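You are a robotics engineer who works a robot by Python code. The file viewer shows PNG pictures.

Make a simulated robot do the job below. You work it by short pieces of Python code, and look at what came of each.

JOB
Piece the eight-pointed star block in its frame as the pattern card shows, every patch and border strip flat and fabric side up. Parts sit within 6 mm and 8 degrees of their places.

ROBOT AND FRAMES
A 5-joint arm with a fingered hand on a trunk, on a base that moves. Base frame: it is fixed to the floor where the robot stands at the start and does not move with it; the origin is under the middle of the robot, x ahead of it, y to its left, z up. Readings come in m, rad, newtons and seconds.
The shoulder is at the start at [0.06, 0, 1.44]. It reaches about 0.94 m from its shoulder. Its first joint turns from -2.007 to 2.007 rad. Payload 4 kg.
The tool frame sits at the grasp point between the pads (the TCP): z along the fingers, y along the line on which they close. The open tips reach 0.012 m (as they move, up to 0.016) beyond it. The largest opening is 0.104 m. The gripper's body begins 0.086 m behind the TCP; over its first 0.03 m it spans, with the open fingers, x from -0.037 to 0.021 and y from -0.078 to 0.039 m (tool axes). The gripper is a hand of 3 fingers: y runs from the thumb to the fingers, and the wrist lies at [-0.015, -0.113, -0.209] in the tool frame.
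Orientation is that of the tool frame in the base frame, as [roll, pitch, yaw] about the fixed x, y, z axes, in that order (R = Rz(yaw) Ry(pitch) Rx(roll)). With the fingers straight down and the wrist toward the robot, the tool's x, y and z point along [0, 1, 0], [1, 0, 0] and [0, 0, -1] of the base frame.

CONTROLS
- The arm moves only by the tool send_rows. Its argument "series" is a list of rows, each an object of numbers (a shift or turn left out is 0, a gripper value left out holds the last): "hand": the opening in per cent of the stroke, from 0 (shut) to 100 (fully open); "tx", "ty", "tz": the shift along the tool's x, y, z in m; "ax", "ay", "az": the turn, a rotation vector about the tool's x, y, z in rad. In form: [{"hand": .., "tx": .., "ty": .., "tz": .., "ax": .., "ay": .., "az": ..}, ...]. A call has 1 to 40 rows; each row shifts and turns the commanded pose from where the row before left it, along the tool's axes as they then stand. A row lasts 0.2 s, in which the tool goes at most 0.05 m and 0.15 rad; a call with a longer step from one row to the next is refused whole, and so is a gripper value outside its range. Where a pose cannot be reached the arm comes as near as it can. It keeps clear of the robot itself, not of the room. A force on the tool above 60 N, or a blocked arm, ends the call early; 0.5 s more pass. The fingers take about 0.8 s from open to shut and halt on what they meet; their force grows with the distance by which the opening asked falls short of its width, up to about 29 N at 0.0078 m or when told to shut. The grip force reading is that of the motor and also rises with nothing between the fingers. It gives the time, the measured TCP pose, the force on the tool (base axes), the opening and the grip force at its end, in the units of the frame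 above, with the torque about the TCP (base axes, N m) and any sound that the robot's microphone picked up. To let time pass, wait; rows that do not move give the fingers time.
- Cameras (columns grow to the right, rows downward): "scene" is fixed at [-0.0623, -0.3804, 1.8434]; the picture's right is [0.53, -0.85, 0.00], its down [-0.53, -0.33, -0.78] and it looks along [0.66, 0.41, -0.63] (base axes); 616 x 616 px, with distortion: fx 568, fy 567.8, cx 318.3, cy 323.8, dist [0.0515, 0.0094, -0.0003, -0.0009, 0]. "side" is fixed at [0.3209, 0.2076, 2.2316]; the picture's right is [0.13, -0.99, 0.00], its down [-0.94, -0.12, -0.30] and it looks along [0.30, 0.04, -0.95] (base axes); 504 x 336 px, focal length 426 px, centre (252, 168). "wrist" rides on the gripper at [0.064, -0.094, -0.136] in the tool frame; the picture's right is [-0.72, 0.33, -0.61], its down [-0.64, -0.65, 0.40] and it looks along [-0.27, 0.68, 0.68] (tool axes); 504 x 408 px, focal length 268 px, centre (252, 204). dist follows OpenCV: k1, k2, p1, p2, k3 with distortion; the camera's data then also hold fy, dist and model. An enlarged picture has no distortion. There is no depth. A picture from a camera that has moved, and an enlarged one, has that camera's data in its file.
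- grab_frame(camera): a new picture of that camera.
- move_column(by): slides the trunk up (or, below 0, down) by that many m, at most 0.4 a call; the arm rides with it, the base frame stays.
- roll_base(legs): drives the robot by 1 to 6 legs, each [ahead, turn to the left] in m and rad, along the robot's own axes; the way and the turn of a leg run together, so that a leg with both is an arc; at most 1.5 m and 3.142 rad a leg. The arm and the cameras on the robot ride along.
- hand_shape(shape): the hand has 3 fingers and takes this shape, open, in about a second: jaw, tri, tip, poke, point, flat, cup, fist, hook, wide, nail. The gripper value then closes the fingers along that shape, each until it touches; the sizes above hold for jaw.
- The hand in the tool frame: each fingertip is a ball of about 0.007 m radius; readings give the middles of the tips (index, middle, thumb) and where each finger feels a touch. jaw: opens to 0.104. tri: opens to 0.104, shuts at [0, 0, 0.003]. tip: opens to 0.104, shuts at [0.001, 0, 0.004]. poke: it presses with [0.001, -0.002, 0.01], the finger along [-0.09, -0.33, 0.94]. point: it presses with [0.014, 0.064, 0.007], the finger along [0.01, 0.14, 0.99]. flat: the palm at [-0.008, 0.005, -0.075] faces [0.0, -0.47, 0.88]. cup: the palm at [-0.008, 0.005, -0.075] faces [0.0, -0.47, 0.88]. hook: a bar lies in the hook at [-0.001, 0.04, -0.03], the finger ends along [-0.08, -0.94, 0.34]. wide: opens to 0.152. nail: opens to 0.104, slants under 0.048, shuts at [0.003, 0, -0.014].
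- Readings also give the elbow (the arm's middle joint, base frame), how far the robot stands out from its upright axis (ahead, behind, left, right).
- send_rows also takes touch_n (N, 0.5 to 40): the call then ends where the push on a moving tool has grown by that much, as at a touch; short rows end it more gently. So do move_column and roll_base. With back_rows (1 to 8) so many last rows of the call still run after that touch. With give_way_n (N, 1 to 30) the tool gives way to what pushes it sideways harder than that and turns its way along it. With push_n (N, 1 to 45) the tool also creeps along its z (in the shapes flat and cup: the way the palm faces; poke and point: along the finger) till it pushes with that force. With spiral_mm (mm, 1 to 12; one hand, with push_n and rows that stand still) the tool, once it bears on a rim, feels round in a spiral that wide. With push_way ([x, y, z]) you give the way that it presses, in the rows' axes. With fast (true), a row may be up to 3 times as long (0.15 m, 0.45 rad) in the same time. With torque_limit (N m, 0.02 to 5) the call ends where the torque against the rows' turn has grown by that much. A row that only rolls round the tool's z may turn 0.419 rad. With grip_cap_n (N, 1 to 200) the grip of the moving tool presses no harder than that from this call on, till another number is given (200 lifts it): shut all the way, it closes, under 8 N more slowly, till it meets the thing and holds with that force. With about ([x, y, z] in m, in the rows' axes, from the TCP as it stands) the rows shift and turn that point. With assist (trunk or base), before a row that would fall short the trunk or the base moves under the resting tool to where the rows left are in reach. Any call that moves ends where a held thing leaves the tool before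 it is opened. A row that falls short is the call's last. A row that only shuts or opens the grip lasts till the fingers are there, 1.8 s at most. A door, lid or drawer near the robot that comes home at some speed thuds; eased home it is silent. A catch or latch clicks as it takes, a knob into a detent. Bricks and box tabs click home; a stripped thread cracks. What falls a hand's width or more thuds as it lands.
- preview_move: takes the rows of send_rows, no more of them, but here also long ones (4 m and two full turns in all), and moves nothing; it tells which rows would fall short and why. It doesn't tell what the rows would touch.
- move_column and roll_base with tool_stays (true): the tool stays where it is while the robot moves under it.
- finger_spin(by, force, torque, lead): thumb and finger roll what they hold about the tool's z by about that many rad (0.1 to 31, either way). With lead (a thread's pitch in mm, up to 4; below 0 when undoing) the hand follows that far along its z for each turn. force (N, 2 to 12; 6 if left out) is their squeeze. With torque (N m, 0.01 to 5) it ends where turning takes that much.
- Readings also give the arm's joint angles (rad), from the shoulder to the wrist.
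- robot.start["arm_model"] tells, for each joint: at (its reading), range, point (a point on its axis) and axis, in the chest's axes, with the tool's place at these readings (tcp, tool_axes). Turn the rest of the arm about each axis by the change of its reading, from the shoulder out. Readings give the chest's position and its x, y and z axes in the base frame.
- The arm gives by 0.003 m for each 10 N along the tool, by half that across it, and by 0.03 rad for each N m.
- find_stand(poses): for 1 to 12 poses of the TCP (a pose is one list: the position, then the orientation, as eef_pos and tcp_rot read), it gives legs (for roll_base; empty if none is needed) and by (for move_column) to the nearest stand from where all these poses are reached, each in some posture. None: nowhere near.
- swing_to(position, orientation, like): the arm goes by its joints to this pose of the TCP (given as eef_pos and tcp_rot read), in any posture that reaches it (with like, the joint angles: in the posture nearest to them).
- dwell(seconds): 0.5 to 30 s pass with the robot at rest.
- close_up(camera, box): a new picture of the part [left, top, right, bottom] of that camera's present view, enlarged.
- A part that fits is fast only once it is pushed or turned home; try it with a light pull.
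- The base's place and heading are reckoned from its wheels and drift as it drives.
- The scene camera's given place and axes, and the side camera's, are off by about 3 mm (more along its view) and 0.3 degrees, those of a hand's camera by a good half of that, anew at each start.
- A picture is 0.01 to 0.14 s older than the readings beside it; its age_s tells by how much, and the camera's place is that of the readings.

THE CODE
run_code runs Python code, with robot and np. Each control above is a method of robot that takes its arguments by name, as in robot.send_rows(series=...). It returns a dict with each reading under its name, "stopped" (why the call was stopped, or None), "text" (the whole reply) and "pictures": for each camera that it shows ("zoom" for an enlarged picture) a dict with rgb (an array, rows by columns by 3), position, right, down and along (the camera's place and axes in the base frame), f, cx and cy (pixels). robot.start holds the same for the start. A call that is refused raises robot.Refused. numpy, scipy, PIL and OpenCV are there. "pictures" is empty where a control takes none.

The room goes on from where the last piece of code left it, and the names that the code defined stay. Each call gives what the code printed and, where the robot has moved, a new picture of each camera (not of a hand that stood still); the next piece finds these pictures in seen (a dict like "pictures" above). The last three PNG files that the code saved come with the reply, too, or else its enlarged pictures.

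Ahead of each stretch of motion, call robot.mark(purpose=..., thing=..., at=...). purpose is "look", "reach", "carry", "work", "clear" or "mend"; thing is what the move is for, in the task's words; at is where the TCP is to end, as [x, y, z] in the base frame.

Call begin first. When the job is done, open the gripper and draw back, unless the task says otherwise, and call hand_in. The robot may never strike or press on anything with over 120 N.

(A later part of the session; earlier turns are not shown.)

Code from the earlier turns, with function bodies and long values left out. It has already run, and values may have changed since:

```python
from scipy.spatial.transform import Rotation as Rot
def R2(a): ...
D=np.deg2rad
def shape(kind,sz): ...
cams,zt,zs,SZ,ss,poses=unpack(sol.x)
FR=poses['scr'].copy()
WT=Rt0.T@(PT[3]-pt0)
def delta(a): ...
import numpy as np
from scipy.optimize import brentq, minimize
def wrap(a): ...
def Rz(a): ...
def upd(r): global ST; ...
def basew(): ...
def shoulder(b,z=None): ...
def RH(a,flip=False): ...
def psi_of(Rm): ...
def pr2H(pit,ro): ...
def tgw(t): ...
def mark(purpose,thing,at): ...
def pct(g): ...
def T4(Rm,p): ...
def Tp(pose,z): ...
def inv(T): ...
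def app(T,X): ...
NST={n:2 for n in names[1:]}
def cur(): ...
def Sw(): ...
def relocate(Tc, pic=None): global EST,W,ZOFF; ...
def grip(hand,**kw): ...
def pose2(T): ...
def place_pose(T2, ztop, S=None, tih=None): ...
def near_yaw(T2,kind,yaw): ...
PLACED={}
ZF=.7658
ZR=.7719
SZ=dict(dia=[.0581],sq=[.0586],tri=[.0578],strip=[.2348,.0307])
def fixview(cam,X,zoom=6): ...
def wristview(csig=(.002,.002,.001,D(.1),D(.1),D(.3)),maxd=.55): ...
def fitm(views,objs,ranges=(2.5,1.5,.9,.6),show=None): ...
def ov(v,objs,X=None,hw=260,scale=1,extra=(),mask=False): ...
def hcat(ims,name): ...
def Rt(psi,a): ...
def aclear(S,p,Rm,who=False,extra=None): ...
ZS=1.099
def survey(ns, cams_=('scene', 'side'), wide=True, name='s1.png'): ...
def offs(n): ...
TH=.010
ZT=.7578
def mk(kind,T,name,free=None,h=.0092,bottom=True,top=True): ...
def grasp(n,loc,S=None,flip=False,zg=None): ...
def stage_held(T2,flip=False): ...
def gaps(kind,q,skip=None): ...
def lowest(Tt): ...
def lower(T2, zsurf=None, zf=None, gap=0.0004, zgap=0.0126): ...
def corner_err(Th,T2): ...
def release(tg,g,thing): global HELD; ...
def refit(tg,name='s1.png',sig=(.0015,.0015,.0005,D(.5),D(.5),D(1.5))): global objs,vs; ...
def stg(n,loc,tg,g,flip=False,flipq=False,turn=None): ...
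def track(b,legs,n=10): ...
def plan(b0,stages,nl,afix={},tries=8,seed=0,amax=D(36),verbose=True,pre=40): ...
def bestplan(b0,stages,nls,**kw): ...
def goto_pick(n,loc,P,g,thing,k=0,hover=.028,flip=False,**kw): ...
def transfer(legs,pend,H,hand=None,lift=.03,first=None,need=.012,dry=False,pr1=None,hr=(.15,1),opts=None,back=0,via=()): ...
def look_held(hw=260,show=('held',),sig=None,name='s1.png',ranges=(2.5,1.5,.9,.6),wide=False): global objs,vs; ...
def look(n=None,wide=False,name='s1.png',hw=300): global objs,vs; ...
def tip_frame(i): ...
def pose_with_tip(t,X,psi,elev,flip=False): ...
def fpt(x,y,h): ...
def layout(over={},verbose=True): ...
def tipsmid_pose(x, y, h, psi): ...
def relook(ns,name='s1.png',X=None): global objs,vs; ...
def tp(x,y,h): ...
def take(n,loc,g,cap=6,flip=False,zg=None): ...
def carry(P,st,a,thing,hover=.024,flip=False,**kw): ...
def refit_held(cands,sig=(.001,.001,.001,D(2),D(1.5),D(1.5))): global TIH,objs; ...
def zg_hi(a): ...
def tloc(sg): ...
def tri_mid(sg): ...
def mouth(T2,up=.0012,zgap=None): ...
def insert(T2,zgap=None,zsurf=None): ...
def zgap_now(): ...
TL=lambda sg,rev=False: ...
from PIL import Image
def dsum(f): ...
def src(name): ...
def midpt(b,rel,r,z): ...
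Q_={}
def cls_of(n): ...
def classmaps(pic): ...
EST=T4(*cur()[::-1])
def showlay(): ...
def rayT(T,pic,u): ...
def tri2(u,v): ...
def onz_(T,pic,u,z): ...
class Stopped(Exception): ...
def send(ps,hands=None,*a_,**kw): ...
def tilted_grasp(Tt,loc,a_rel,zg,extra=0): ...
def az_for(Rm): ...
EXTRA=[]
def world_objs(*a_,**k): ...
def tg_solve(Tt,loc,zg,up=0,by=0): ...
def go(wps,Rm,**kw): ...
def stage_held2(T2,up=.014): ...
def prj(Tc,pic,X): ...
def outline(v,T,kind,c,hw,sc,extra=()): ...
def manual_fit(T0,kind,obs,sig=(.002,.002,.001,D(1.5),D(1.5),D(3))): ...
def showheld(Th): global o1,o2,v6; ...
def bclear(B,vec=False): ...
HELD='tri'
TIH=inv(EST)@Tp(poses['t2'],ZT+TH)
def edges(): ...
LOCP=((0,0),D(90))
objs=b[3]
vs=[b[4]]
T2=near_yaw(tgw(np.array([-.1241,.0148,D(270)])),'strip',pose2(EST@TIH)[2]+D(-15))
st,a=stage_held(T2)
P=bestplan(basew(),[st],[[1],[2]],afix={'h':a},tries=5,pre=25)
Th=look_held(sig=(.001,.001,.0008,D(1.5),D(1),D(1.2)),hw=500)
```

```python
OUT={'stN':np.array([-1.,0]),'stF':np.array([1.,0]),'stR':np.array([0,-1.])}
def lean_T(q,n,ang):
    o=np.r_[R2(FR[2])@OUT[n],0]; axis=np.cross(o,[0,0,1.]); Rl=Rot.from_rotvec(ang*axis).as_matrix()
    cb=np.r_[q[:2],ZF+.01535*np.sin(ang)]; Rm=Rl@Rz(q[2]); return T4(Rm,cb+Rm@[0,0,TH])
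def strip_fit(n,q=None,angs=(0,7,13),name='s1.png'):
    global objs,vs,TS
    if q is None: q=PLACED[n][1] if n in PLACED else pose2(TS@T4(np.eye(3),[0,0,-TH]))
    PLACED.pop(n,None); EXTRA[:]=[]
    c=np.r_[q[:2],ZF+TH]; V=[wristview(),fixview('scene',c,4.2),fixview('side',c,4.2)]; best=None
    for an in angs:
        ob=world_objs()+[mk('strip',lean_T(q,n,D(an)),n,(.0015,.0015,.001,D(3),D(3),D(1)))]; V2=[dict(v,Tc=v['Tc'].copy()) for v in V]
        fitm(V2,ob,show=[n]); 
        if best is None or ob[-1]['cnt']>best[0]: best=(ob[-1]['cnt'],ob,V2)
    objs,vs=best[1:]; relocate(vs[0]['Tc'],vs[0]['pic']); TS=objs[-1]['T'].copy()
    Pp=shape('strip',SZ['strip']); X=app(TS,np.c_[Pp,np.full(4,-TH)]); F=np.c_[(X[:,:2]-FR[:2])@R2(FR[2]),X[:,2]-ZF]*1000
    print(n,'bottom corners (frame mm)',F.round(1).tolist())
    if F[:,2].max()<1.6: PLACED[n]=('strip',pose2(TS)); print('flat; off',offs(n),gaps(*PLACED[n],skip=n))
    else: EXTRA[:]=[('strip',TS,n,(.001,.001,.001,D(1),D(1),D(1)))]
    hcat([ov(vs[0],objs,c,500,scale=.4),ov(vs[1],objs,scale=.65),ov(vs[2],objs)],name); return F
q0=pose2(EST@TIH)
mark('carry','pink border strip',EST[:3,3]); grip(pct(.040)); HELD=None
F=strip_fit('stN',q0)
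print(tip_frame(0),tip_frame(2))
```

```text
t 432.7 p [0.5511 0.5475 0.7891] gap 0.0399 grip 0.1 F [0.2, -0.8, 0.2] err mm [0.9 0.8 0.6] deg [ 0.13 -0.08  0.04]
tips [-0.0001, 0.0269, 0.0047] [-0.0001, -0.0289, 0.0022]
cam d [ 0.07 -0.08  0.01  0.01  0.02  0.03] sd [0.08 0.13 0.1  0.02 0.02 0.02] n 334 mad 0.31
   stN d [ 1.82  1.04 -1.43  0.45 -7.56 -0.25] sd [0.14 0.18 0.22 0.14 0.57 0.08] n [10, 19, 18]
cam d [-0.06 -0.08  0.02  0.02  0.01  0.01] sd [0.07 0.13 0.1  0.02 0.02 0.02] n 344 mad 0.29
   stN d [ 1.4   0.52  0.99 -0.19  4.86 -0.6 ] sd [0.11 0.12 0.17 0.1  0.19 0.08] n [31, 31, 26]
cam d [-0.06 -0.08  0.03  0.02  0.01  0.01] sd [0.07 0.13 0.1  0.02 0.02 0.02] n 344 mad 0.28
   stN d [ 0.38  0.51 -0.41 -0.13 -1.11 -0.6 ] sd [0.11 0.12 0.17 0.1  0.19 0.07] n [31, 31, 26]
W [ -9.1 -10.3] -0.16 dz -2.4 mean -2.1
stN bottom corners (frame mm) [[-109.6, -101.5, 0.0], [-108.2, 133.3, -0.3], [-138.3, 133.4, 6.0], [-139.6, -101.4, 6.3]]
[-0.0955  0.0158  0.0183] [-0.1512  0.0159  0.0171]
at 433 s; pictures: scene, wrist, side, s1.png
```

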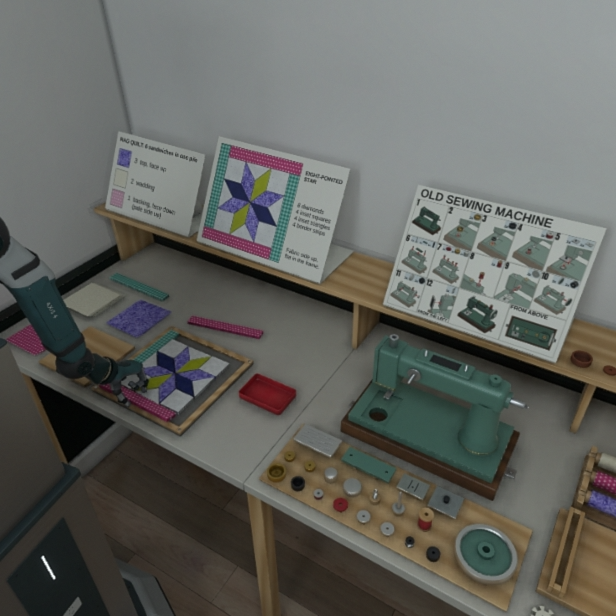

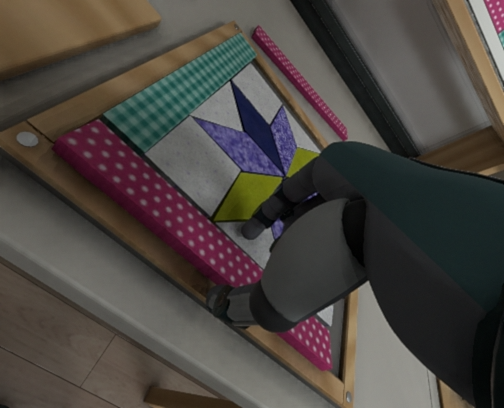

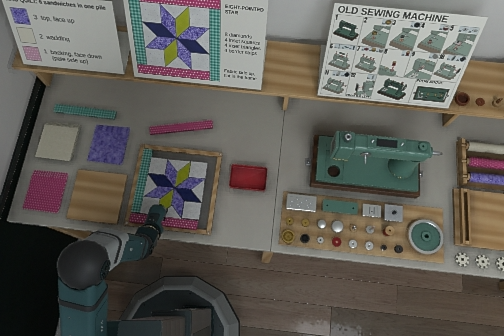

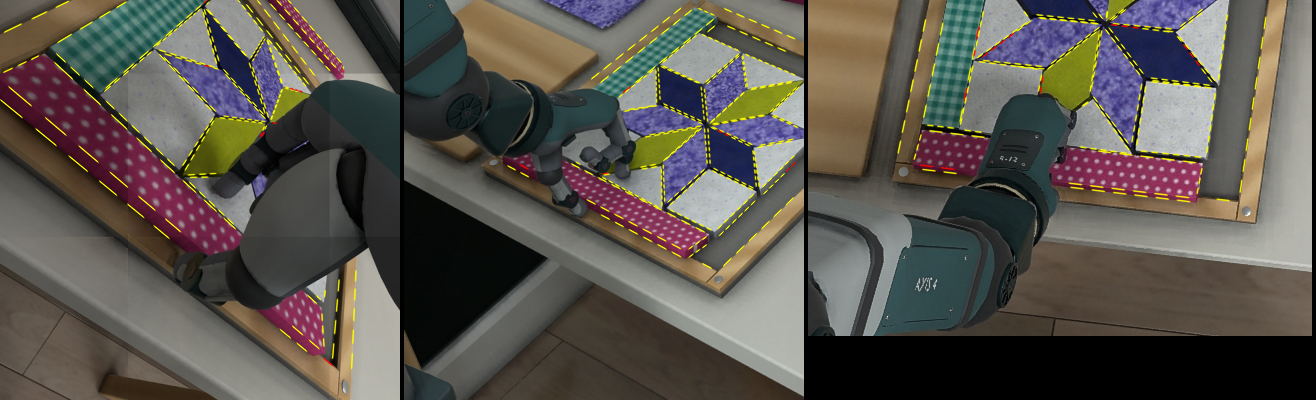

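```python
def push_rows(t,pts,psi,elev,steps):
    # pts: tip-centre way points in frame mm; steps: rows for each stretch
    p0,R0=cur(); X0=p0+R0@t; e0=np.arcsin(R0[2,1]); s0=psi_of(R0); ps=[]
    for k,(q,n) in enumerate(zip(pts,steps)):
        X1=fpt(q[0]/1000,q[1]/1000,q[2]/1000)
        for f in np.arange(1,n+1)/n:
            g=f if k==0 else 1
            ps.append(pose_with_tip(t,X0+f*(X1-X0),s0+g*wrap(psi-s0),e0+g*(elev-e0)))
        X0=X1
    return ps
tT=np.array([0,-.028,.003]); psi0=psi_of(cur()[1])
ps=push_rows(tT,[(-146.5,3,18),(-137.8,3,18),(-137.8,3,18),(-143.5,3,18.3)],psi0,D(4),[3,6,1,2])
for p,Rm in ps[::3]: print((p-FR[0]*np.array([1,0,0])).round(4), ((p+Rm@np.array([0,.027,.0042]))[2]-ZF).round(4))
mark('work','pink border strip',ps[-4][0])
r=send(ps)
F=strip_fit('stN')
```

```text
[-0.1214  0.5423  0.7885] 0.0194
[-0.1174  0.5336  0.7887] 0.0206
[-0.113   0.5336  0.7887] 0.0206
[-0.1101  0.5337  0.7887] 0.0206
t 435.4 p [0.5565 0.5327 0.789 ] gap 0.0400 grip 0.0 F [0.5, -0.2, 0.4] err mm [-0.5 -0.9 -0.1] deg [ 0.3  -0.19 -0.29]
cam d [ 0.04  0.39  0.14  0.12 -0.08 -0.32] sd [0.08 0.12 0.08 0.02 0.01 0.02] n 365 mad 0.26
   k4 d [ 0.75 -0.47  0.    0.    0.    0.44] sd [0.1  0.07 0.   0.   0.   0.1 ] n [9, 24, 24]
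   k3 d [ 1.95 -0.1   0.    0.    0.   -0.98] sd [0.1  0.06 0.   0.   0.   0.08] n [24, 11, 14]
   triN d [ 2.23 -1.24  0.    0.    0.    0.58] sd [0.1  0.16 0.   0.   0.   0.2 ] n [2, 22, 8]
   sqNR d [ 1.93 -0.02  0.    0.    0.   -0.21] sd [0.07 0.08 0.   0.   0.   0.17] n [0, 30, 24]
   sqNL d [ 0.96 -0.06  0.    0.    0.    0.82] sd [0.07 0.06 0.   0.   0.   0.12] n [28, 2, 18]
   pk d [ 0.73 -0.35  0.    0.    0.    0.21] sd [0.22 0.14 0.   0.   0.   0.16] n [44, 1, 0]
   stN d [-0.88 -0.21 -0.27  0.03 -0.19  0.22] sd [0.13 0.12 0.15 0.1  0.56 0.08] n [14, 14, 14]
cam d [-0.01  0.4   0.12  0.12 -0.08 -0.32] sd [0.08 0.13 0.08 0.02 0.01 0.02] n 369 mad 0.27
   k4 d [ 0.74 -0.48  0.    0.    0.    0.44] sd [0.1  0.07 0.   0.   0.   0.1 ] n [9, 24, 24]
   k3 d [ 1.91 -0.1   0.    0.    0.   -0.98] sd [0.1  0.06 0.   0.   0.   0.08] n [24, 11, 14]
   triN d [ 2.26 -1.2   0.    0.    0.    0.58] sd [0.1  0.16 0.   0.   0.   0.2 ] n [2, 22, 8]
   sqNR d [ 1.93 -0.02  0.    0.    0.   -0.21] sd [0.07 0.08 0.   0.   0.   0.17] n [0, 30, 24]
   sqNL d [ 0.92 -0.06  0.    0.    0.    0.81] sd [0.07 0.06 0.   0.   0.   0.12] n [28, 2, 18]
   pk d [ 0.77 -0.37  0.    0.    0.    0.21] sd [0.22 0.14 0.   0.   0.   0.16] n [44, 1, 0]
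   stN d [ 0.41 -0.25 -0.97 -0.59  7.87 -0.47] sd [0.15 0.15 0.22 0.11 0.25 0.1 ] n [13, 15, 8]
cam d [ 0.38  0.4   0.15  0.11 -0.05 -0.31] sd [0.07 0.12 0.08 0.02 0.01 0.02] n 376 mad 0.29
   k4 d [ 0.79 -0.43  0.    0.    0.    0.46] sd [0.11 0.07 0.   0.   0.   0.1 ] n [9, 24, 24]
   k3 d [ 2.13 -0.08  0.    0.    0.   -1.  ] sd [0.1  0.06 0.   0.   0.   0.09] n [24, 11, 14]
   triN d [ 2.33 -1.21  0.    0.    0.    0.58] sd [0.1  0.17 0.   0.   0.   0.21] n [2, 13, 8]
   sqNR d [ 1.93 -0.02  0.    0.    0.   -0.21] sd [0.07 0.08 0.   0.   0.   0.17] n [0, 30, 24]
   sqNL d [ 1.16 -0.04  0.    0.    0.    0.84] sd [0.07 0.05 0.   0.   0.   0.12] n [24, 2, 17]
   stN d [  3.85  -0.17  -3.43   0.34 -13.67   0.25] sd [0.09 0.11 0.13 0.09 0.22 0.05] n [23, 16, 20]
W [-8.3 -9.3] -0.14 dz -2.3 mean -2.1
stN bottom corners (frame mm) [[-102.5, -101.7, -0.2], [-102.2, 133.1, 0.1], [-132.9, 133.1, -0.3], [-133.2, -101.7, -0.5]]
flat; off [ 0.59 -0.28 -0.08] {'k4': 1.51, 'stL': 0.36, 'k3': -1.91, 'triN': -3.96, 'sqNR': -0.52, 'sqNL': -0.91, 'rimN': 1.38, 'rimL': 1.59}
at 435 s; pictures: scene, wrist, side, s1.png
```

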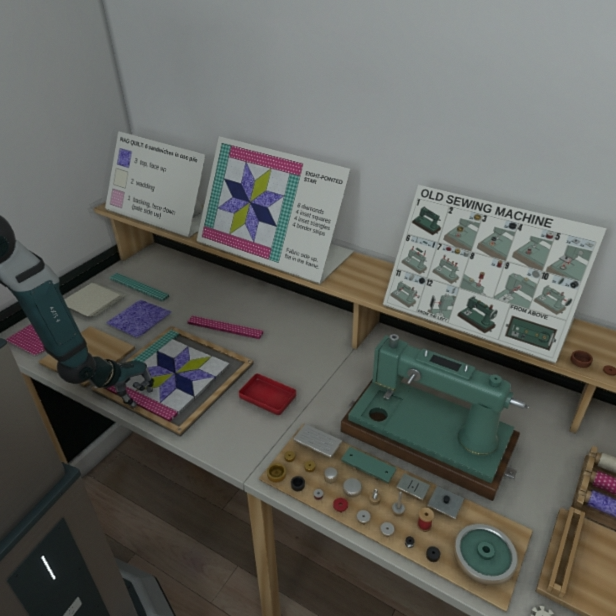

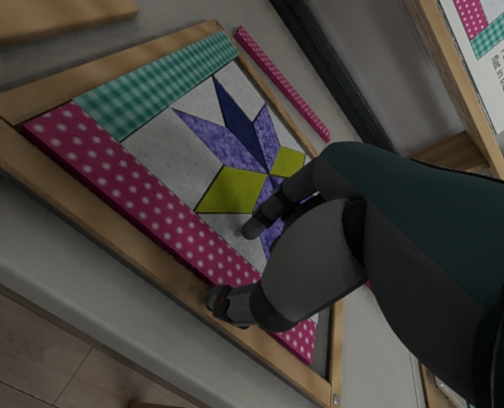

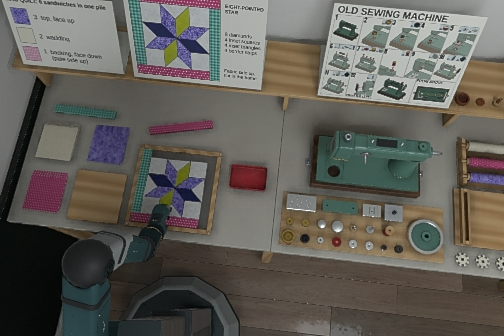

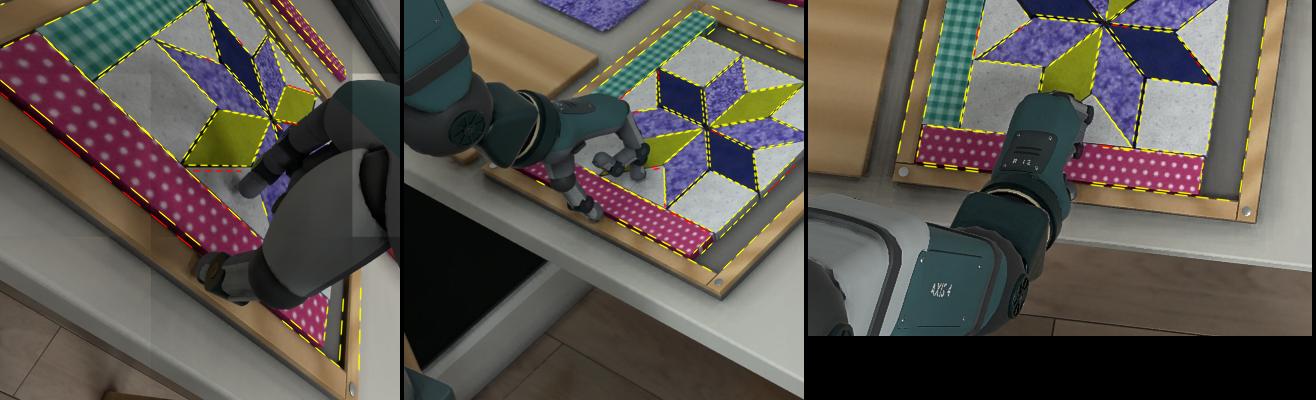

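```python
for o in objs:
    if o['name'] in PLACED and o['name']!='stN' and o.get('cnt',0)>10: PLACED[o['name']]=(o['kind'],pose2(o['T']))
relook(['triN','k3','k4','sqNR','sqNL','k5','k2','triR','k6','sqFR','k7','triL','k1','k0','triF'])
survey(['tl'],wide=False,name='s2.png')
sa=stg('tl',LOCP,'stR','s',turn=D(-90)); sa=[(s[0],wrap(s[1]),s[2],s[3]) for s in sa]; print([np.degrees(s[1]) for s in sa],sa)
for a_ in [28,31,34,37]:
    try: Q_[a_]=bestplan(basew(),sa,[[1,2],[2,2]],afix={'s':D(a_)},tries=5,pre=25)
    except ValueError: pass
```

```text
cam d [ 0.31 -0.05  0.18  0.02  0.04 -0.  ] sd [0.05 0.12 0.07 0.02 0.01 0.02] n 382 mad 0.29
   k4 d [ 0.05 -0.07  0.    0.    0.    0.07] sd [0.1  0.07 0.   0.   0.   0.09] n [9, 24, 24]
   k0 d [-0.02 -0.09  0.    0.    0.    0.08] sd [0.1  0.05 0.   0.   0.   0.09] n [24, 23, 17]
   k2 d [ 0.19  0.02  0.    0.    0.   -0.13] sd [0.06 0.09 0.   0.   0.   0.09] n [23, 12, 21]
   k7 d [ 0.17 -0.03  0.    0.    0.    0.09] sd [0.12 0.06 0.   0.   0.   0.09] n [17, 24, 21]
   k6 d [ 0.06 -0.29  0.    0.    0.    0.2 ] sd [0.08 0.12 0.   0.   0.   0.12] n [3, 21, 23]
   k3 d [ 0.49 -0.12  0.    0.    0.   -0.13] sd [0.09 0.05 0.   0.   0.   0.08] n [23, 12, 14]
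   triN d [2.08 1.89 0.   0.   0.   1.06] sd [0.05 0.08 0.   0.   0.   0.13] n [13, 16, 9]
   k5 d [ 0.04  0.15  0.    0.    0.   -0.16] sd [0.09 0.13 0.   0.   0.   0.12] n [1, 20, 17]
   sqNR d [ 0.04 -0.04  0.    0.    0.   -0.13] sd [0.06 0.07 0.   0.   0.   0.17] n [0, 30, 24]
   k1 d [ 0.11  0.    0.    0.    0.   -0.14] sd [0.08 0.11 0.   0.   0.   0.1 ] n [24, 20, 24]
   triL d [ 0.12 -0.02  0.    0.    0.   -0.04] sd [0.08 0.04 0.   0.   0.   0.09] n [21, 13, 21]
   triR d [ 0.12 -0.01  0.    0.    0.   -0.06] sd [0.11 0.06 0.   0.   0.   0.16] n [0, 27, 21]
   sqNL d [ 0.29 -0.02  0.    0.    0.    0.15] sd [0.06 0.05 0.   0.   0.   0.12] n [24, 2, 17]
   triF d [-0.1  -0.36  0.    0.    0.   -0.02] sd [0.06 0.11 0.   0.   0.   0.16] n [15, 18, 21]
   sqFR d [ 0.13  0.02  0.    0.    0.   -0.13] sd [0.07 0.08 0.   0.   0.   0.19] n [1, 30, 24]
W [-8.1 -9.3] -0.14 dz -2.2 mean -2.1
{'triN': [0.77, -1.2, 0.29], 'k3': [-0.68, -0.16, -0.38], 'k4': [0.72, 0.45, 0.14], 'sqNR': [0.91, -1.46, 0.26], 'sqNL': [0.23, 0.47, 0.17], 'k5': [0.0, -1.17, -0.87], 'k2': [-0.11, -2.29, 0.48], 'triR': [-0.05, -1.16, 1.29], 'k6': [1.52, -2.21, 1.25], 'sqFR': [2.29, -1.17, 0.78], 'k7': [0.33, -0.82, 0.64], 'triL': [-2.81, 0.21, -1.09], 'k1': [0.92, 1.79, 0.4], 'k0': [-0.47, -1.93, 0.78], 'triF': [0.02, -0.97, 1.05]}
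   tl d [ 0.03  0.04  0.    0.    0.   -0.03] sd [0.07 0.13 0.   0.   0.   0.06] n [48, 48]
tl [0.9219 0.9243] -89.89
[np.float64(0.10899767466953521), np.float64(-88.92711134336865)] [(array([0.9219, 0.9243, 0.7701]), np.float64(0.0019023683000010116), 's', False), (array([0.659 , 0.4138, 0.7838]), np.float64(-1.5520708872293807), 's', False)]
[1, 2] cost 1.98 a {'s': 28} [(0.27, -165)] -> (0.30 0.57 h-66) al32 r0.57 | [(-0.13, 105), (0.2, 5)] -> (0.34 0.73 h43) al-57 r0.29
[2, 2] cost 1.71 a {'s': 28} [(-0.18, -4), (0.12, -68)] -> (0.20 0.44 h25) al32 r0.65 | [(0.01, 58), (0.32, -41)] -> (0.34 0.73 h43) al-57 r0.29
[1, 2] no plan
[2, 2] cost 1.82 a {'s': 31} [(-0.21, -3), (0.13, -74)] -> (0.21 0.41 h21) al34 r0.65 | [(0.0, 68), (0.33, -39)] -> (0.33 0.72 h49) al-54 r0.29
[1, 2] no plan
[2, 2] cost 1.96 a {'s': 34} [(0.0, -115), (0.16, -8)] -> (0.27 0.46 h-25) al36 r0.60 | [(-0.2, 78), (0.37, -1)] -> (0.31 0.71 h51) al-52 r0.29
[1, 2] no plan
[2, 2] cost 2.04 a {'s': 37} [(0.02, -74), (0.24, -62)] -> (0.36 0.50 h-38) al38 r0.51 | [(-0.29, 3), (0.19, 89)] -> (0.30 0.70 h53) al-50 r0.29
at 435 s; pictures: s1.png, s2.png
```

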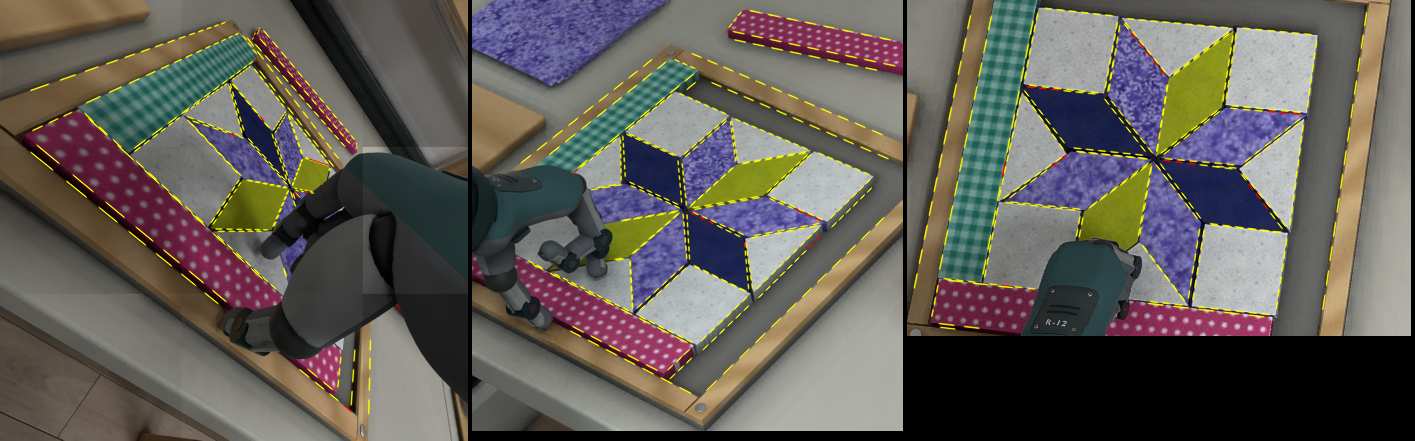

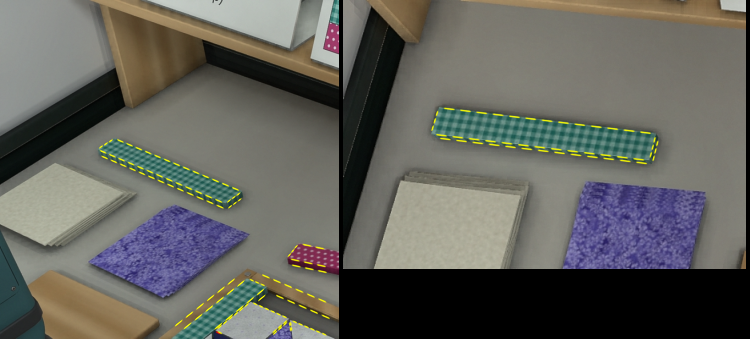

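```python
best=None
for sd in range(3):
    try:
        Px=plan(basew(),sa,[2,2],afix={'s':D(29)},tries=6,pre=30,seed=sd)
        if Px and (best is None or Px['cost']<best['cost']): best=Px
    except ValueError: pass
P=best; print(bclear(P['B'][1][0],True).ravel())
b1=P['B'][0][0]; pg,Rg,ag=grasp('tl',LOCP,shoulder(b1,ZS),False)
transfer(P['legs'][0],np.r_[pg[:2],.806],RH(ag,False),lift=.035,dry=True,need=.02)
Image.fromarray(np.zeros((8,8,3),np.uint8)).save('s.png')
```

```text
cost 1.75 a {'s': 29} [(-0.19, -4), (0.13, -69)] -> (0.20 0.43 h24) al32 r0.65 | [(0.01, 61), (0.32, -40)] -> (0.34 0.72 h45) al-56 r0.29
cost 1.75 a {'s': 29} [(-0.19, -4), (0.13, -69)] -> (0.20 0.43 h24) al32 r0.65 | [(0.01, 61), (0.32, -40)] -> (0.34 0.72 h45) al-56 r0.29
cost 1.75 a {'s': 29} [(-0.19, -4), (0.13, -69)] -> (0.20 0.43 h24) al32 r0.65 | [(0.01, 61), (0.32, -40)] -> (0.34 0.72 h45) al-56 r0.29
[0.228  0.0779 0.067  0.045  0.0662 0.4838]
transfer None (-0.004, 5, 'wall') (0.011, 5, 'wall') rows 23 legs [(-0.19, -3.6), (0.126, -69.5)]
Traceback (most recent call last):
  File "code211", line 10, in <module>
    transfer(P['legs'][0],np.r_[pg[:2],.806],RH(ag,False),lift=.035,dry=True,need=.02)
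    ~~~~~~~~^^^^^^^^^^^^^^^^^^^^^^^^^^^^^^^^^^^^^^^^^^^^^^^^^^^^^^^^^^^^^^^^^^^^^^^^^^
Exception: no clear transfer
at 435 s; pictures: none, as the robot has not moved
```

```python
for bk in [-40,-55,-65,-75]:
    try: print(bk,end=' '); transfer(P['legs'][0],np.r_[pg[:2],.806],RH(ag,False),lift=.035,dry=True,need=.035,back=D(bk))
    except Exception as e: pass
Image.fromarray(np.zeros((8,8,3),np.uint8)).save('s.png')
```

```text
-40 transfer None (0.031, 5, 'wall') (0.048, 5, 'wall') rows 16 legs [(-0.19, -3.6), (0.126, -69.5)]
-55 transfer (0.25, 0.05) (0.063, 14, 'wall') (0.061, 15, 'tray') rows 14 legs [(-0.19, -3.6), (0.126, -69.5)]
-65 transfer (0.2, 0.025) (0.098, 14, 'wall') (0.037, 15, 'tray') rows 13 legs [(-0.19, -3.6), (0.126, -69.5)]
-75 transfer (0.25, 0.05) (0.203, 4, 'wall') (0.043, 14, 'bed') rows 11 legs [(-0.19, -3.6), (0.126, -69.5)]
at 435 s; pictures: s.png
```

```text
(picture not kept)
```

```python
best=None
for sd in range(4):
    try:
        Px=plan(basew(),sa,[2,1],afix={'s':D(29)},tries=8,pre=40,seed=sd)
        if Px and (best is None or Px['cost']<best['cost']): best=Px
    except ValueError: pass
if best:
    P=best; b1=P['B'][0][0]; pg,Rg,ag=grasp('tl',LOCP,shoulder(b1,ZS),False)
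    for bk in [0,-10,-20,-30]:
        try: print(bk,end=' '); transfer(P['legs'][0],np.r_[pg[:2],.806],RH(ag,False),lift=.035,dry=True,need=.03,back=D(bk))
        except Exception as e: pass
Image.fromarray(np.zeros((8,8,3),np.uint8)).save('s.png')
```

```text
no plan
no plan
no plan
no plan
at 435 s; pictures: s.png
```

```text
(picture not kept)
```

```python
def legs_to(b0,bt,n=2,marg=.045,tries=12):
    rs=np.random.RandomState(0); best=None
    def L_(x): return [tuple(q) for q in x.reshape(-1,2)]
    def eq(x):
        b=track(b0,L_(x))[-1]; return np.r_[b[:2]-bt[:2],wrap(b[2]-bt[2])*.3]
    def iq(x): return bclear(np.array(track(b0,L_(x),8)))[1:]-marg+.002
    def c(x): y=x.reshape(-1,2); return np.sqrt(y[:,0]**2+1e-4).sum()+.35*np.sqrt(y[:,1]**2+1e-3).sum()
    for t in range(tries):
        so=minimize(c,rs.uniform(-1,1,2*n)*np.tile([.3,1],n),method='SLSQP',constraints=[dict(type='eq',fun=eq),dict(type='ineq',fun=iq)],options=dict(maxiter=80))
        if np.abs(eq(so.x)).max()<5e-4 and iq(so.x).min()>-.002 and (best is None or so.fun<best[0]): best=(so.fun,L_(so.x))
    return best
aP=D(29); Rm=Rt(sa[0][1],aP); w=sa[0][0]+Rm@WT; al=sa[0][1]+delta(aP)
for r_ in [.65,.62]:
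  for h in [70,78,85,92]:
    S_=w[:2]-r_*np.array([np.cos(al),np.sin(al)]); bt=np.r_[S_-.06*np.array([np.cos(D(h)),np.sin(D(h))]),D(h)]
    l=legs_to(basew(),bt); 
    Px=plan(bt,sa[1:],[2],afix={'s':aP},tries=4,pre=15,verbose=False)
    if l and Px: print(r_,h,bt[:2].round(3),round(l[0],2),[(round(d,2),round(np.degrees(t))) for d,t in l[1]],round(Px['cost'],2),[(round(d,2),round(np.degrees(t))) for d,t in Px['legs'][0]]); Q_[r_,h]=(bt,l[1])
Image.fromarray(np.zeros((8,8,3),np.uint8)).save('s.png')
```

```text
at 435 s; pictures: s.png
```

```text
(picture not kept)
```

```python
print(basew(),bclear(basew(),True).ravel())
print(bt,bclear(bt,True).ravel(),l,Px)
print(np.array(track(basew(),[(-.2,.3),(.1,-.5)],8)).shape, bclear(np.array(track(basew(),[(-.2,.3),(.1,-.5)],8))))
Image.fromarray(np.zeros((8,8,3),np.uint8)).save('s.png')
```

```text
[0.1244 0.5163 1.7095] [0.2414 0.3672 0.2969 0.1651 0.2806 0.2694]
[0.29   0.4129 1.6057] [0.0489 0.3788 0.4034 0.0281 0.115  0.435 ] None {'cost': np.float64(0.6982394796363967), 'legs': [array([[ 0.2248, -0.1737],
       [ 0.0942, -0.5923]])], 'A': {'s': np.float64(0.5061454830783556)}, 'B': [(array([0.3407, 0.7213, 0.8397]), np.float64(-0.980326886268282), np.float64(0.2900010030338847))]}
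(16, 3) [0.1525 0.1392 0.1253 0.1108 0.0957 0.08   0.0637 0.0469 0.0636 0.0804 0.0973 0.1143 0.1272 0.1214 0.1167 0.1134]
at 435 s; pictures: s.png
```

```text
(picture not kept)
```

```python
P=plan(basew(),sa,[2,2],afix={'s':D(29)},tries=6,pre=30,seed=0)
goto_pick('tl',LOCP,P,.046,'teal border strip',hover=.036,need=.03,back=D(-62))
look('tl',wide=True,hw=500)
```

```text
cost 1.75 a {'s': 29} [(-0.19, -4), (0.13, -69)] -> (0.20 0.43 h24) al32 r0.65 | [(0.01, 61), (0.32, -40)] -> (0.34 0.72 h45) al-56 r0.29
transfer (0.15, 0.025) (0.038, 14, 'wall') (0.052, 5, 'bed') rows 15 legs [(-0.19, -3.6), (0.126, -69.5)]
t 438.9 p [0.5705 1.0594 0.8328] gap 0.0446 grip 0.0 F [0.3, 0.5, 0.2] err mm [0.1 1.4 1.7] deg [0.04 0.04 0.06]
t 443.6 p [0.8524 0.1747 0.8323] gap 0.0446 grip 0.0 F [-0.2, -0.2, 0.4]
base [0.2076 0.4326] 25.4
reach (0.06, 15, 'tray')
t 448.4 p [0.9211 0.9228 0.8048] gap 0.0446 grip 0.1 F [0.6, -1.1, -0.5] err mm [-1.   0.7 -1.3] deg [-0.13 -0.13  0.12]
wide [ 3.8 -9.8] 0.2 score 41 of 128 pts
cam d [ 0.43  0.25 -0.98 -0.    0.11 -0.46] sd [0.63 0.87 0.25 0.12 0.11 0.31] n 33 mad 0.51
cam d [ 0.34  0.16  0.18  0.    0.1  -0.11] sd [0.57 0.73 0.19 0.1  0.09 0.24] n 33 mad 0.40
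   tl d [ 0.06 -0.    0.    0.    0.    0.23] sd [0.49 0.49 0.   0.   0.   0.24] n [26]
W [ -9.2 -13.9] -0.52 dz -2.3 mean -2.0
base [0.2094 0.4266] 25.1 clear [0.07  0.4   0.328 0.228]
at 448 s; pictures: scene, wrist, side, s1.png
```

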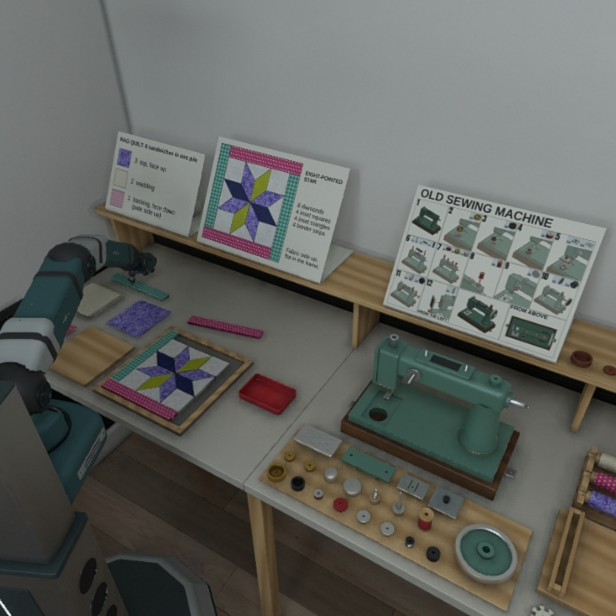

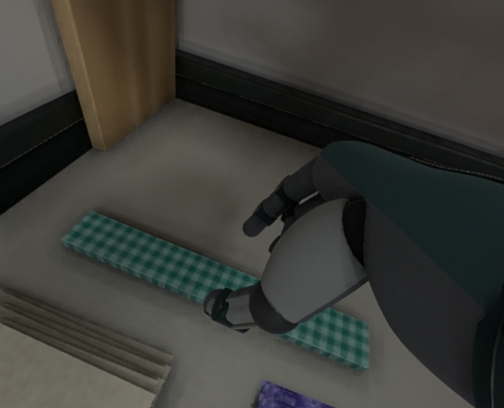

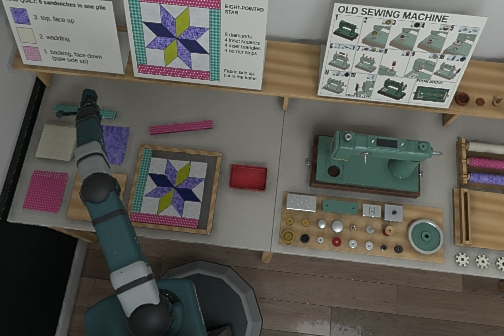

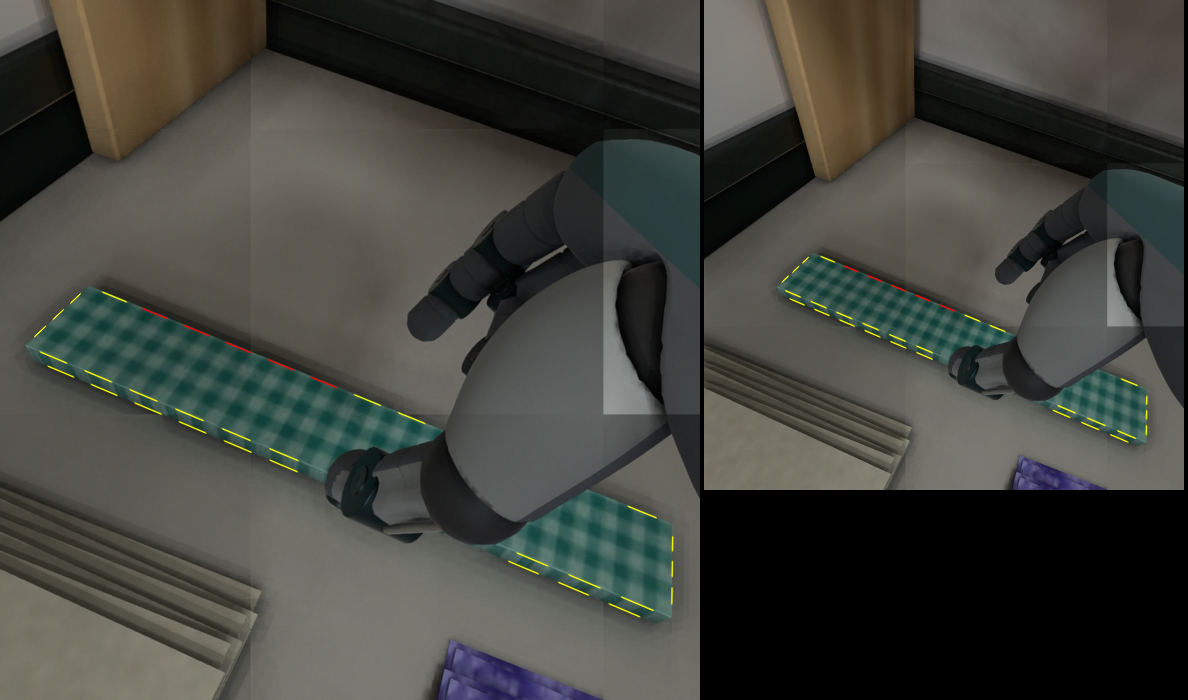

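```python
def guarded(n,loc,zg):
    pg,Rg,ag=grasp(n,loc,zg=zg); p0,R0=cur(); rv=Rot.from_matrix(Rg@R0.T).as_rotvec(); h=p0[2]-pg[2]; print('a',np.degrees(ag),aclear(Sw(),pg,Rg,True))
    m=int(np.ceil((h-.005)/.005)); zs=list(np.linspace(h,.005,m+1)[1:])+[.0035,.0022,.001,0]
    ps=[(np.r_[p0[:2]+min(1,(i+1)/3)*(pg[:2]-p0[:2]),pg[2]+z],Rot.from_rotvec(min(1,(i+1)/3)*rv).as_matrix()@R0) for i,z in enumerate(zs)]
    return send(ps,touch_n=2.5)
r=guarded('tl',LOCP,.0013)
r=grip(0,grip_cap_n=6); t=r['touch']; assert t[0] is not None and t[2] is not None
HELD='strip'; FROM='tl'; TIH=inv(EST)@Tp(poses['tl'],ZT+TH); NST['tl']=0
Th=look_held(sig=(.002,.002,.0005,D(.7),D(.7),D(2)),hw=500); print(TIH[:3,3],(inv(Th)@EST)[:3,3]); print('tips in tile',app(inv(TIH),np.array(ST['r']['fingertips'])[[0,2]]))
```

```text
a 28.608479952420286 (0.094, 1, 'shelf')
t 451.0 p [0.9232 0.9217 0.771 ] gap 0.0446 grip 0.0 F [0.0, 0.3, 0.2] err mm [ 1.  -0.3  1.9] deg [ 0.21 -0.13 -0.23] | touch: [-, -, [-0.0064, -0.033, 0.0106]]
t 452.1 p [0.9234 0.9215 0.7709] gap 0.0258 grip 6.0 F [-0.2, -1.9, 1.8] err mm [ 1.  -0.5  1.5] deg [ 0.18 -0.11 -0.2 ] | touch: [[-0.0001, 0.0131, 0.0039], -, [-0.0007, -0.0197, 0.0056]]
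tips [-0.0003, 0.0184, 0.0043] [-0.0002, -0.0244, 0.003]
cam d [ 1.51  1.57 -0.38  0.02  0.02 -0.57] sd [0.41 0.59 0.52 0.09 0.1  0.1 ] n 25 mad 0.31
   held d [-2.93 -0.73  0.43 -0.14 -1.52  0.37] sd [0.2  0.37 0.36 0.14 0.29 0.08] n [25, 24, 25]
held [920.57 924.25 -89.86] bottom over floor -8.0 tilt [-1.5   0.12]
W [-14.7  -6.9] -0.86 dz -3.5 mean -2.2
[ 0.0008 -0.0034  0.0017] [0.0015 0.0034 0.0011]
tips in tile [[-0.0001  0.0217 -0.0033]
 [ 0.0001 -0.0211 -0.001 ]]
at 452 s; pictures: scene, wrist, side, s1.png
```

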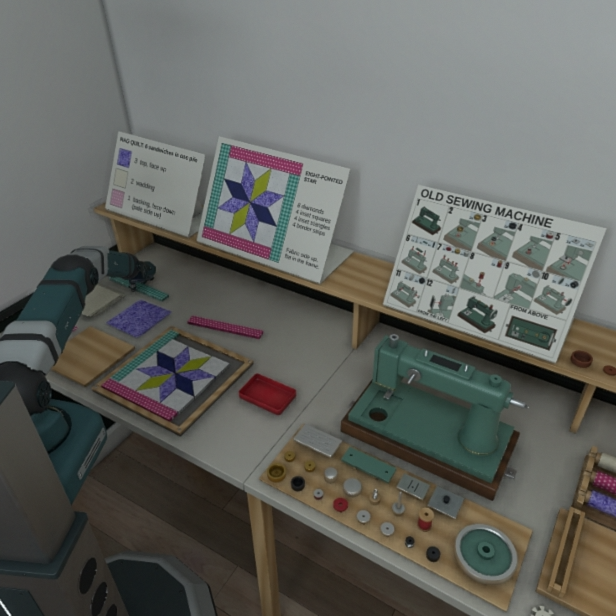

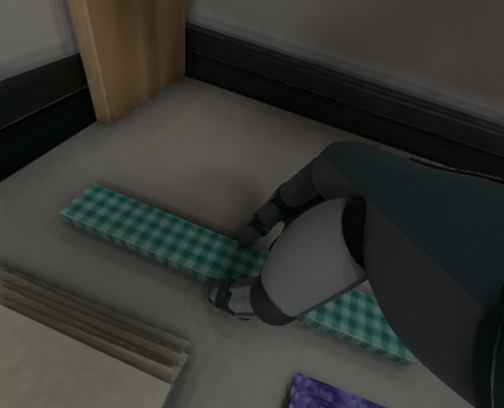

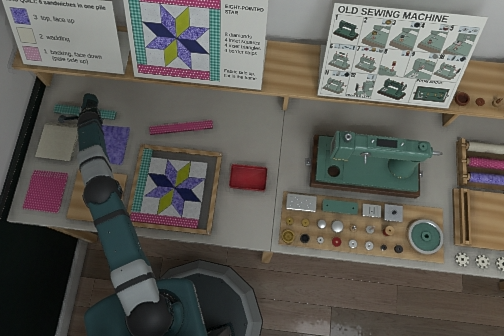

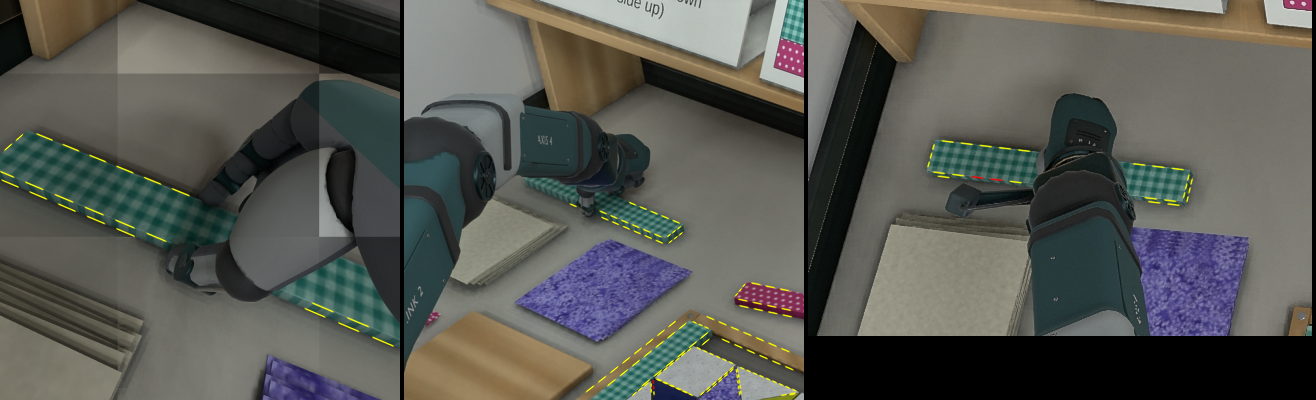

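```python
T2=near_yaw(tgw(np.array([-.0142,-.1220,0])),'strip',pose2(EST@TIH)[2]+D(-90)); print(np.degrees(T2[2]-pose2(EST@TIH)[2]),gaps('strip',T2))
st,a=stage_held(T2)
mark('carry','teal border strip',st[0])
p0,R0=cur(); r=send(go([p0+[0,0,.02],p0+[-.01,-.012,.052]],R0,v=.012,nmin=5,blend=.01))
Th=look_held(sig=(.001,.001,.001,D(2),D(1),D(1.5)),hw=500); print(TIH[:3,3],(inv(Th)@EST)[:3,3])
st,a,xq=stage_held2(T2); st=(st[0],wrap(st[1]),st[2],st[3]); print(st,np.degrees(a),np.degrees(xq))
P=bestplan(basew(),[st],[[2]],afix={'h':a},tries=6,pre=30); print(bclear(P['B'][0][0],True).ravel())
for bk in [0,30,45,55]:
    try: print(bk,end=' '); transfer(P['legs'][0],st[0]+[0,0,.02],pr2H(xq[1],xq[2]),pr1=xq[1:],first=[cur()[0]+[0,0,.001]],dry=True,back=D(bk),opts=[(0,.02),(0,.035),(0,.05)],need=.025)
    except Exception as e: pass
```

```text
-89.06288156665954 {'k6': 4.09, 'k5': 4.99, 'sqNR': 3.34, 'triR': 2.66, 'sqFR': 3.35, 'stN': 4.95, 'rimN': 3.12, 'rimR': -2.63}
(0.059, 3, 'shelf')
t 454.0 p [0.9141 0.9122 0.8202] gap 0.0264 grip 3.1 F [-0.5, 0.4, 0.1] err mm [ 0.2  1.5 -0.8] deg [ 0.04 -0.23  0.16] | touch: [[0.0003, 0.014, 0.0043], -, [0.0001, -0.0177, 0.0037]]
cam d [-0.93 -0.85 -0.74 -0.01  0.03  0.09] sd [0.46 0.63 0.61 0.09 0.1  0.12] n 24 mad 0.40
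   held d [ 0.43 -0.31 -0.24 -0.21  0.67 -0.69] sd [0.26 0.45 0.48 0.16 0.49 0.1 ] n [24, 21, 18]
held [910.01 911.43 -90.73] bottom over floor 42.9 tilt [-0.83  0.36]
W [-14.9  -8.9] -0.87 dz -2.3 mean -2.4
[ 0.0004 -0.0029  0.0018] [0.0012 0.003  0.0014]
(array([0.6598, 0.4073, 0.7912]), np.float64(-1.5471433006391753), 'h', False) 29.552244939237568 [-55.4364  44.9961  43.2897]
[2] cost 0.90 a {'h': 30} [(0.01, 59), (0.31, -37)] -> (0.34 0.71 h47) al-55 r0.29
[0.2209 0.0886 0.0819 0.045  0.0695 0.4805]
0 transfer (0, 0.035) (0.025, 18, 'parts') (0.025, 22, 'parts') rows 26 legs [(0.009, 59.4), (0.307, -36.9)]
30 transfer (0, 0.02) (0.033, 21, 'parts2') (0.034, 14, 'parts2') rows 21 legs [(0.009, 59.4), (0.307, -36.9)]
45 transfer (0, 0.02) (0.036, 14, 'tray') (0.036, 14, 'tray') rows 18 legs [(0.009, 59.4), (0.307, -36.9)]
55 transfer (0, 0.02) (0.036, 21, 'tray') (0.036, 21, 'tray') rows 17 legs [(0.009, 59.4), (0.307, -36.9)]
at 454 s; pictures: scene, wrist, side, s1.png
```

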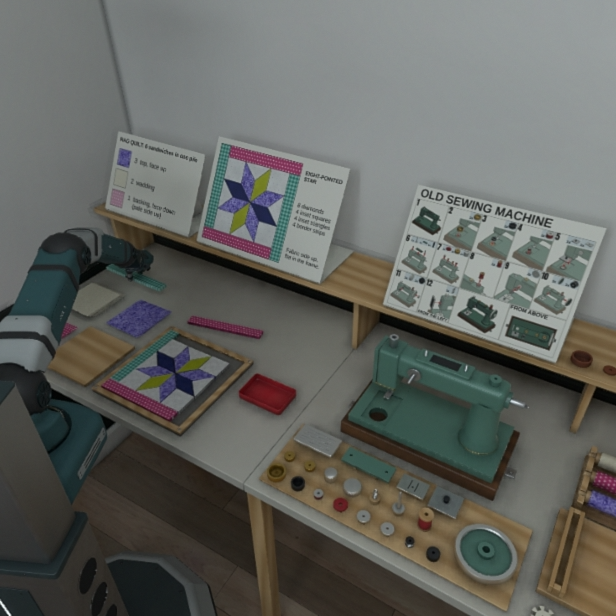

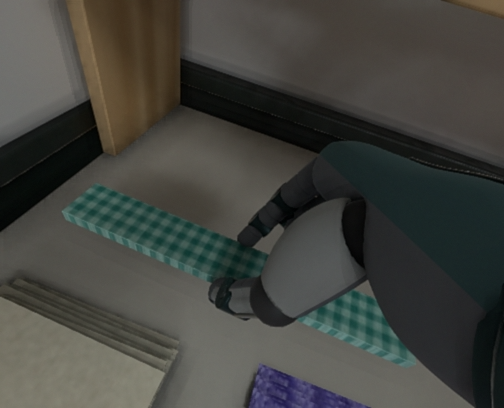

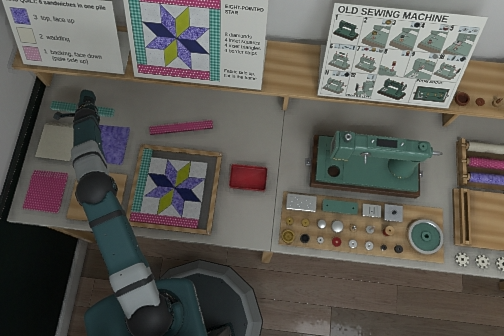

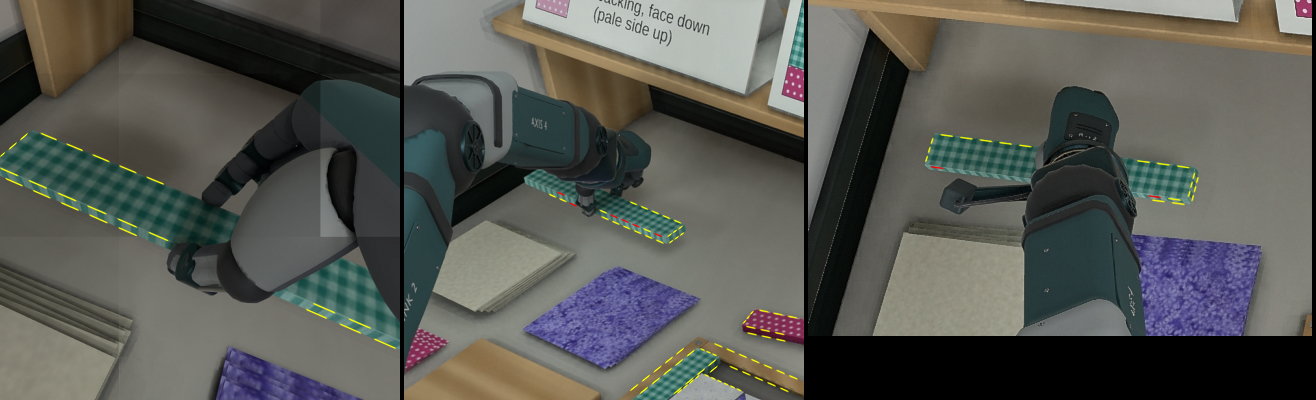

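```python
transfer(P['legs'][0],st[0]+[0,0,.02],pr2H(xq[1],xq[2]),pr1=xq[1:],first=[cur()[0]+[0,0,.001]],back=D(48),opts=[(0,.02)],need=.025)
Th=look_held(wide=True,sig=(.002,.002,.001,D(3),D(1.5),D(2)),hw=500); print(TIH[:3,3],(inv(Th)@EST)[:3,3]); print('tilt needed',place_pose(T2,ZF+TH)[2],T2*[1000,1000,57.3],basew(),bclear(basew(),True).ravel())
```

```text
transfer (0, 0.02) (0.036, 14, 'tray') (0.036, 14, 'tray') rows 18 legs [(0.009, 59.4), (0.307, -36.9)]
t 458.0 p [0.6721 0.2637 0.8326] gap 0.0239 grip 3.3 F [0.0, -0.1, -0.5] err mm [ 2.  -1.5  1.5] deg [-0.04 -0.13 -0.02] | touch: [[0.0, 0.0141, 0.0046], -, [0.0002, -0.0187, 0.0042]]
t 462.7 p [0.8356 0.7265 0.8322] gap 0.0245 grip 3.2 F [0.2, -0.6, -0.1] | touch: [[-0.0001, 0.0137, 0.0041], -, [-0.0006, -0.0171, 0.0032]]
base [0.3357 0.7097] 46.7
reach (0.043, 14, 'tray')
t 465.6 p [0.659  0.4083 0.8109] gap 0.0264 grip 3.2 F [0.8, -0.4, -1.1] err mm [-0.8  1.1 -0.2] deg [ 0.25  0.19 -0.09] | touch: [[0.0007, 0.0144, 0.0044], -, [0.0001, -0.0172, 0.0028]]
wide [-2.4  7.6] -0.4 score 119 of 731 pts
cam d [ 0.48 -0.95 -0.92  0.04  0.1   0.87] sd [0.31 0.39 0.25 0.11 0.07 0.08] n 93 mad 0.24
   k6 d [-0.1  -0.78  0.    0.    0.    0.09] sd [0.14 0.16 0.   0.   0.   0.15] n [18]
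W [-11.7  -8.1] -0.34 dz -3.2 mean -2.6
cam d [ 0.38 -0.4   0.23  0.12  0.07 -0.05] sd [0.18 0.29 0.15 0.08 0.05 0.04] n 123 mad 0.27
   k6 d [ 0.08 -0.83  0.    0.    0.   -0.  ] sd [0.07 0.09 0.   0.   0.   0.09] n [18, 0, 22]
   held d [ 0.97  1.   -0.97  0.03  1.46  0.09] sd [0.08 0.13 0.15 0.07 0.26 0.04] n [25, 38, 14]
held [ 660.81  416.72 -178.62] bottom over floor 31.9 tilt [ 0.27 -1.75]
W [-11.9  -7.6] -0.39 dz -3.1 mean -2.6
[ 0.0008 -0.002   0.0031] [0.0022 0.0019 0.0024]
tilt needed [ 0.3658 -0.53  ] [ 660.8858  410.2697 -178.9403] [0.3325 0.7139 0.8243] [0.2227 0.0891 0.0805 0.0481 0.0725 0.4775]
at 466 s; pictures: scene, wrist, side, s1.png
```

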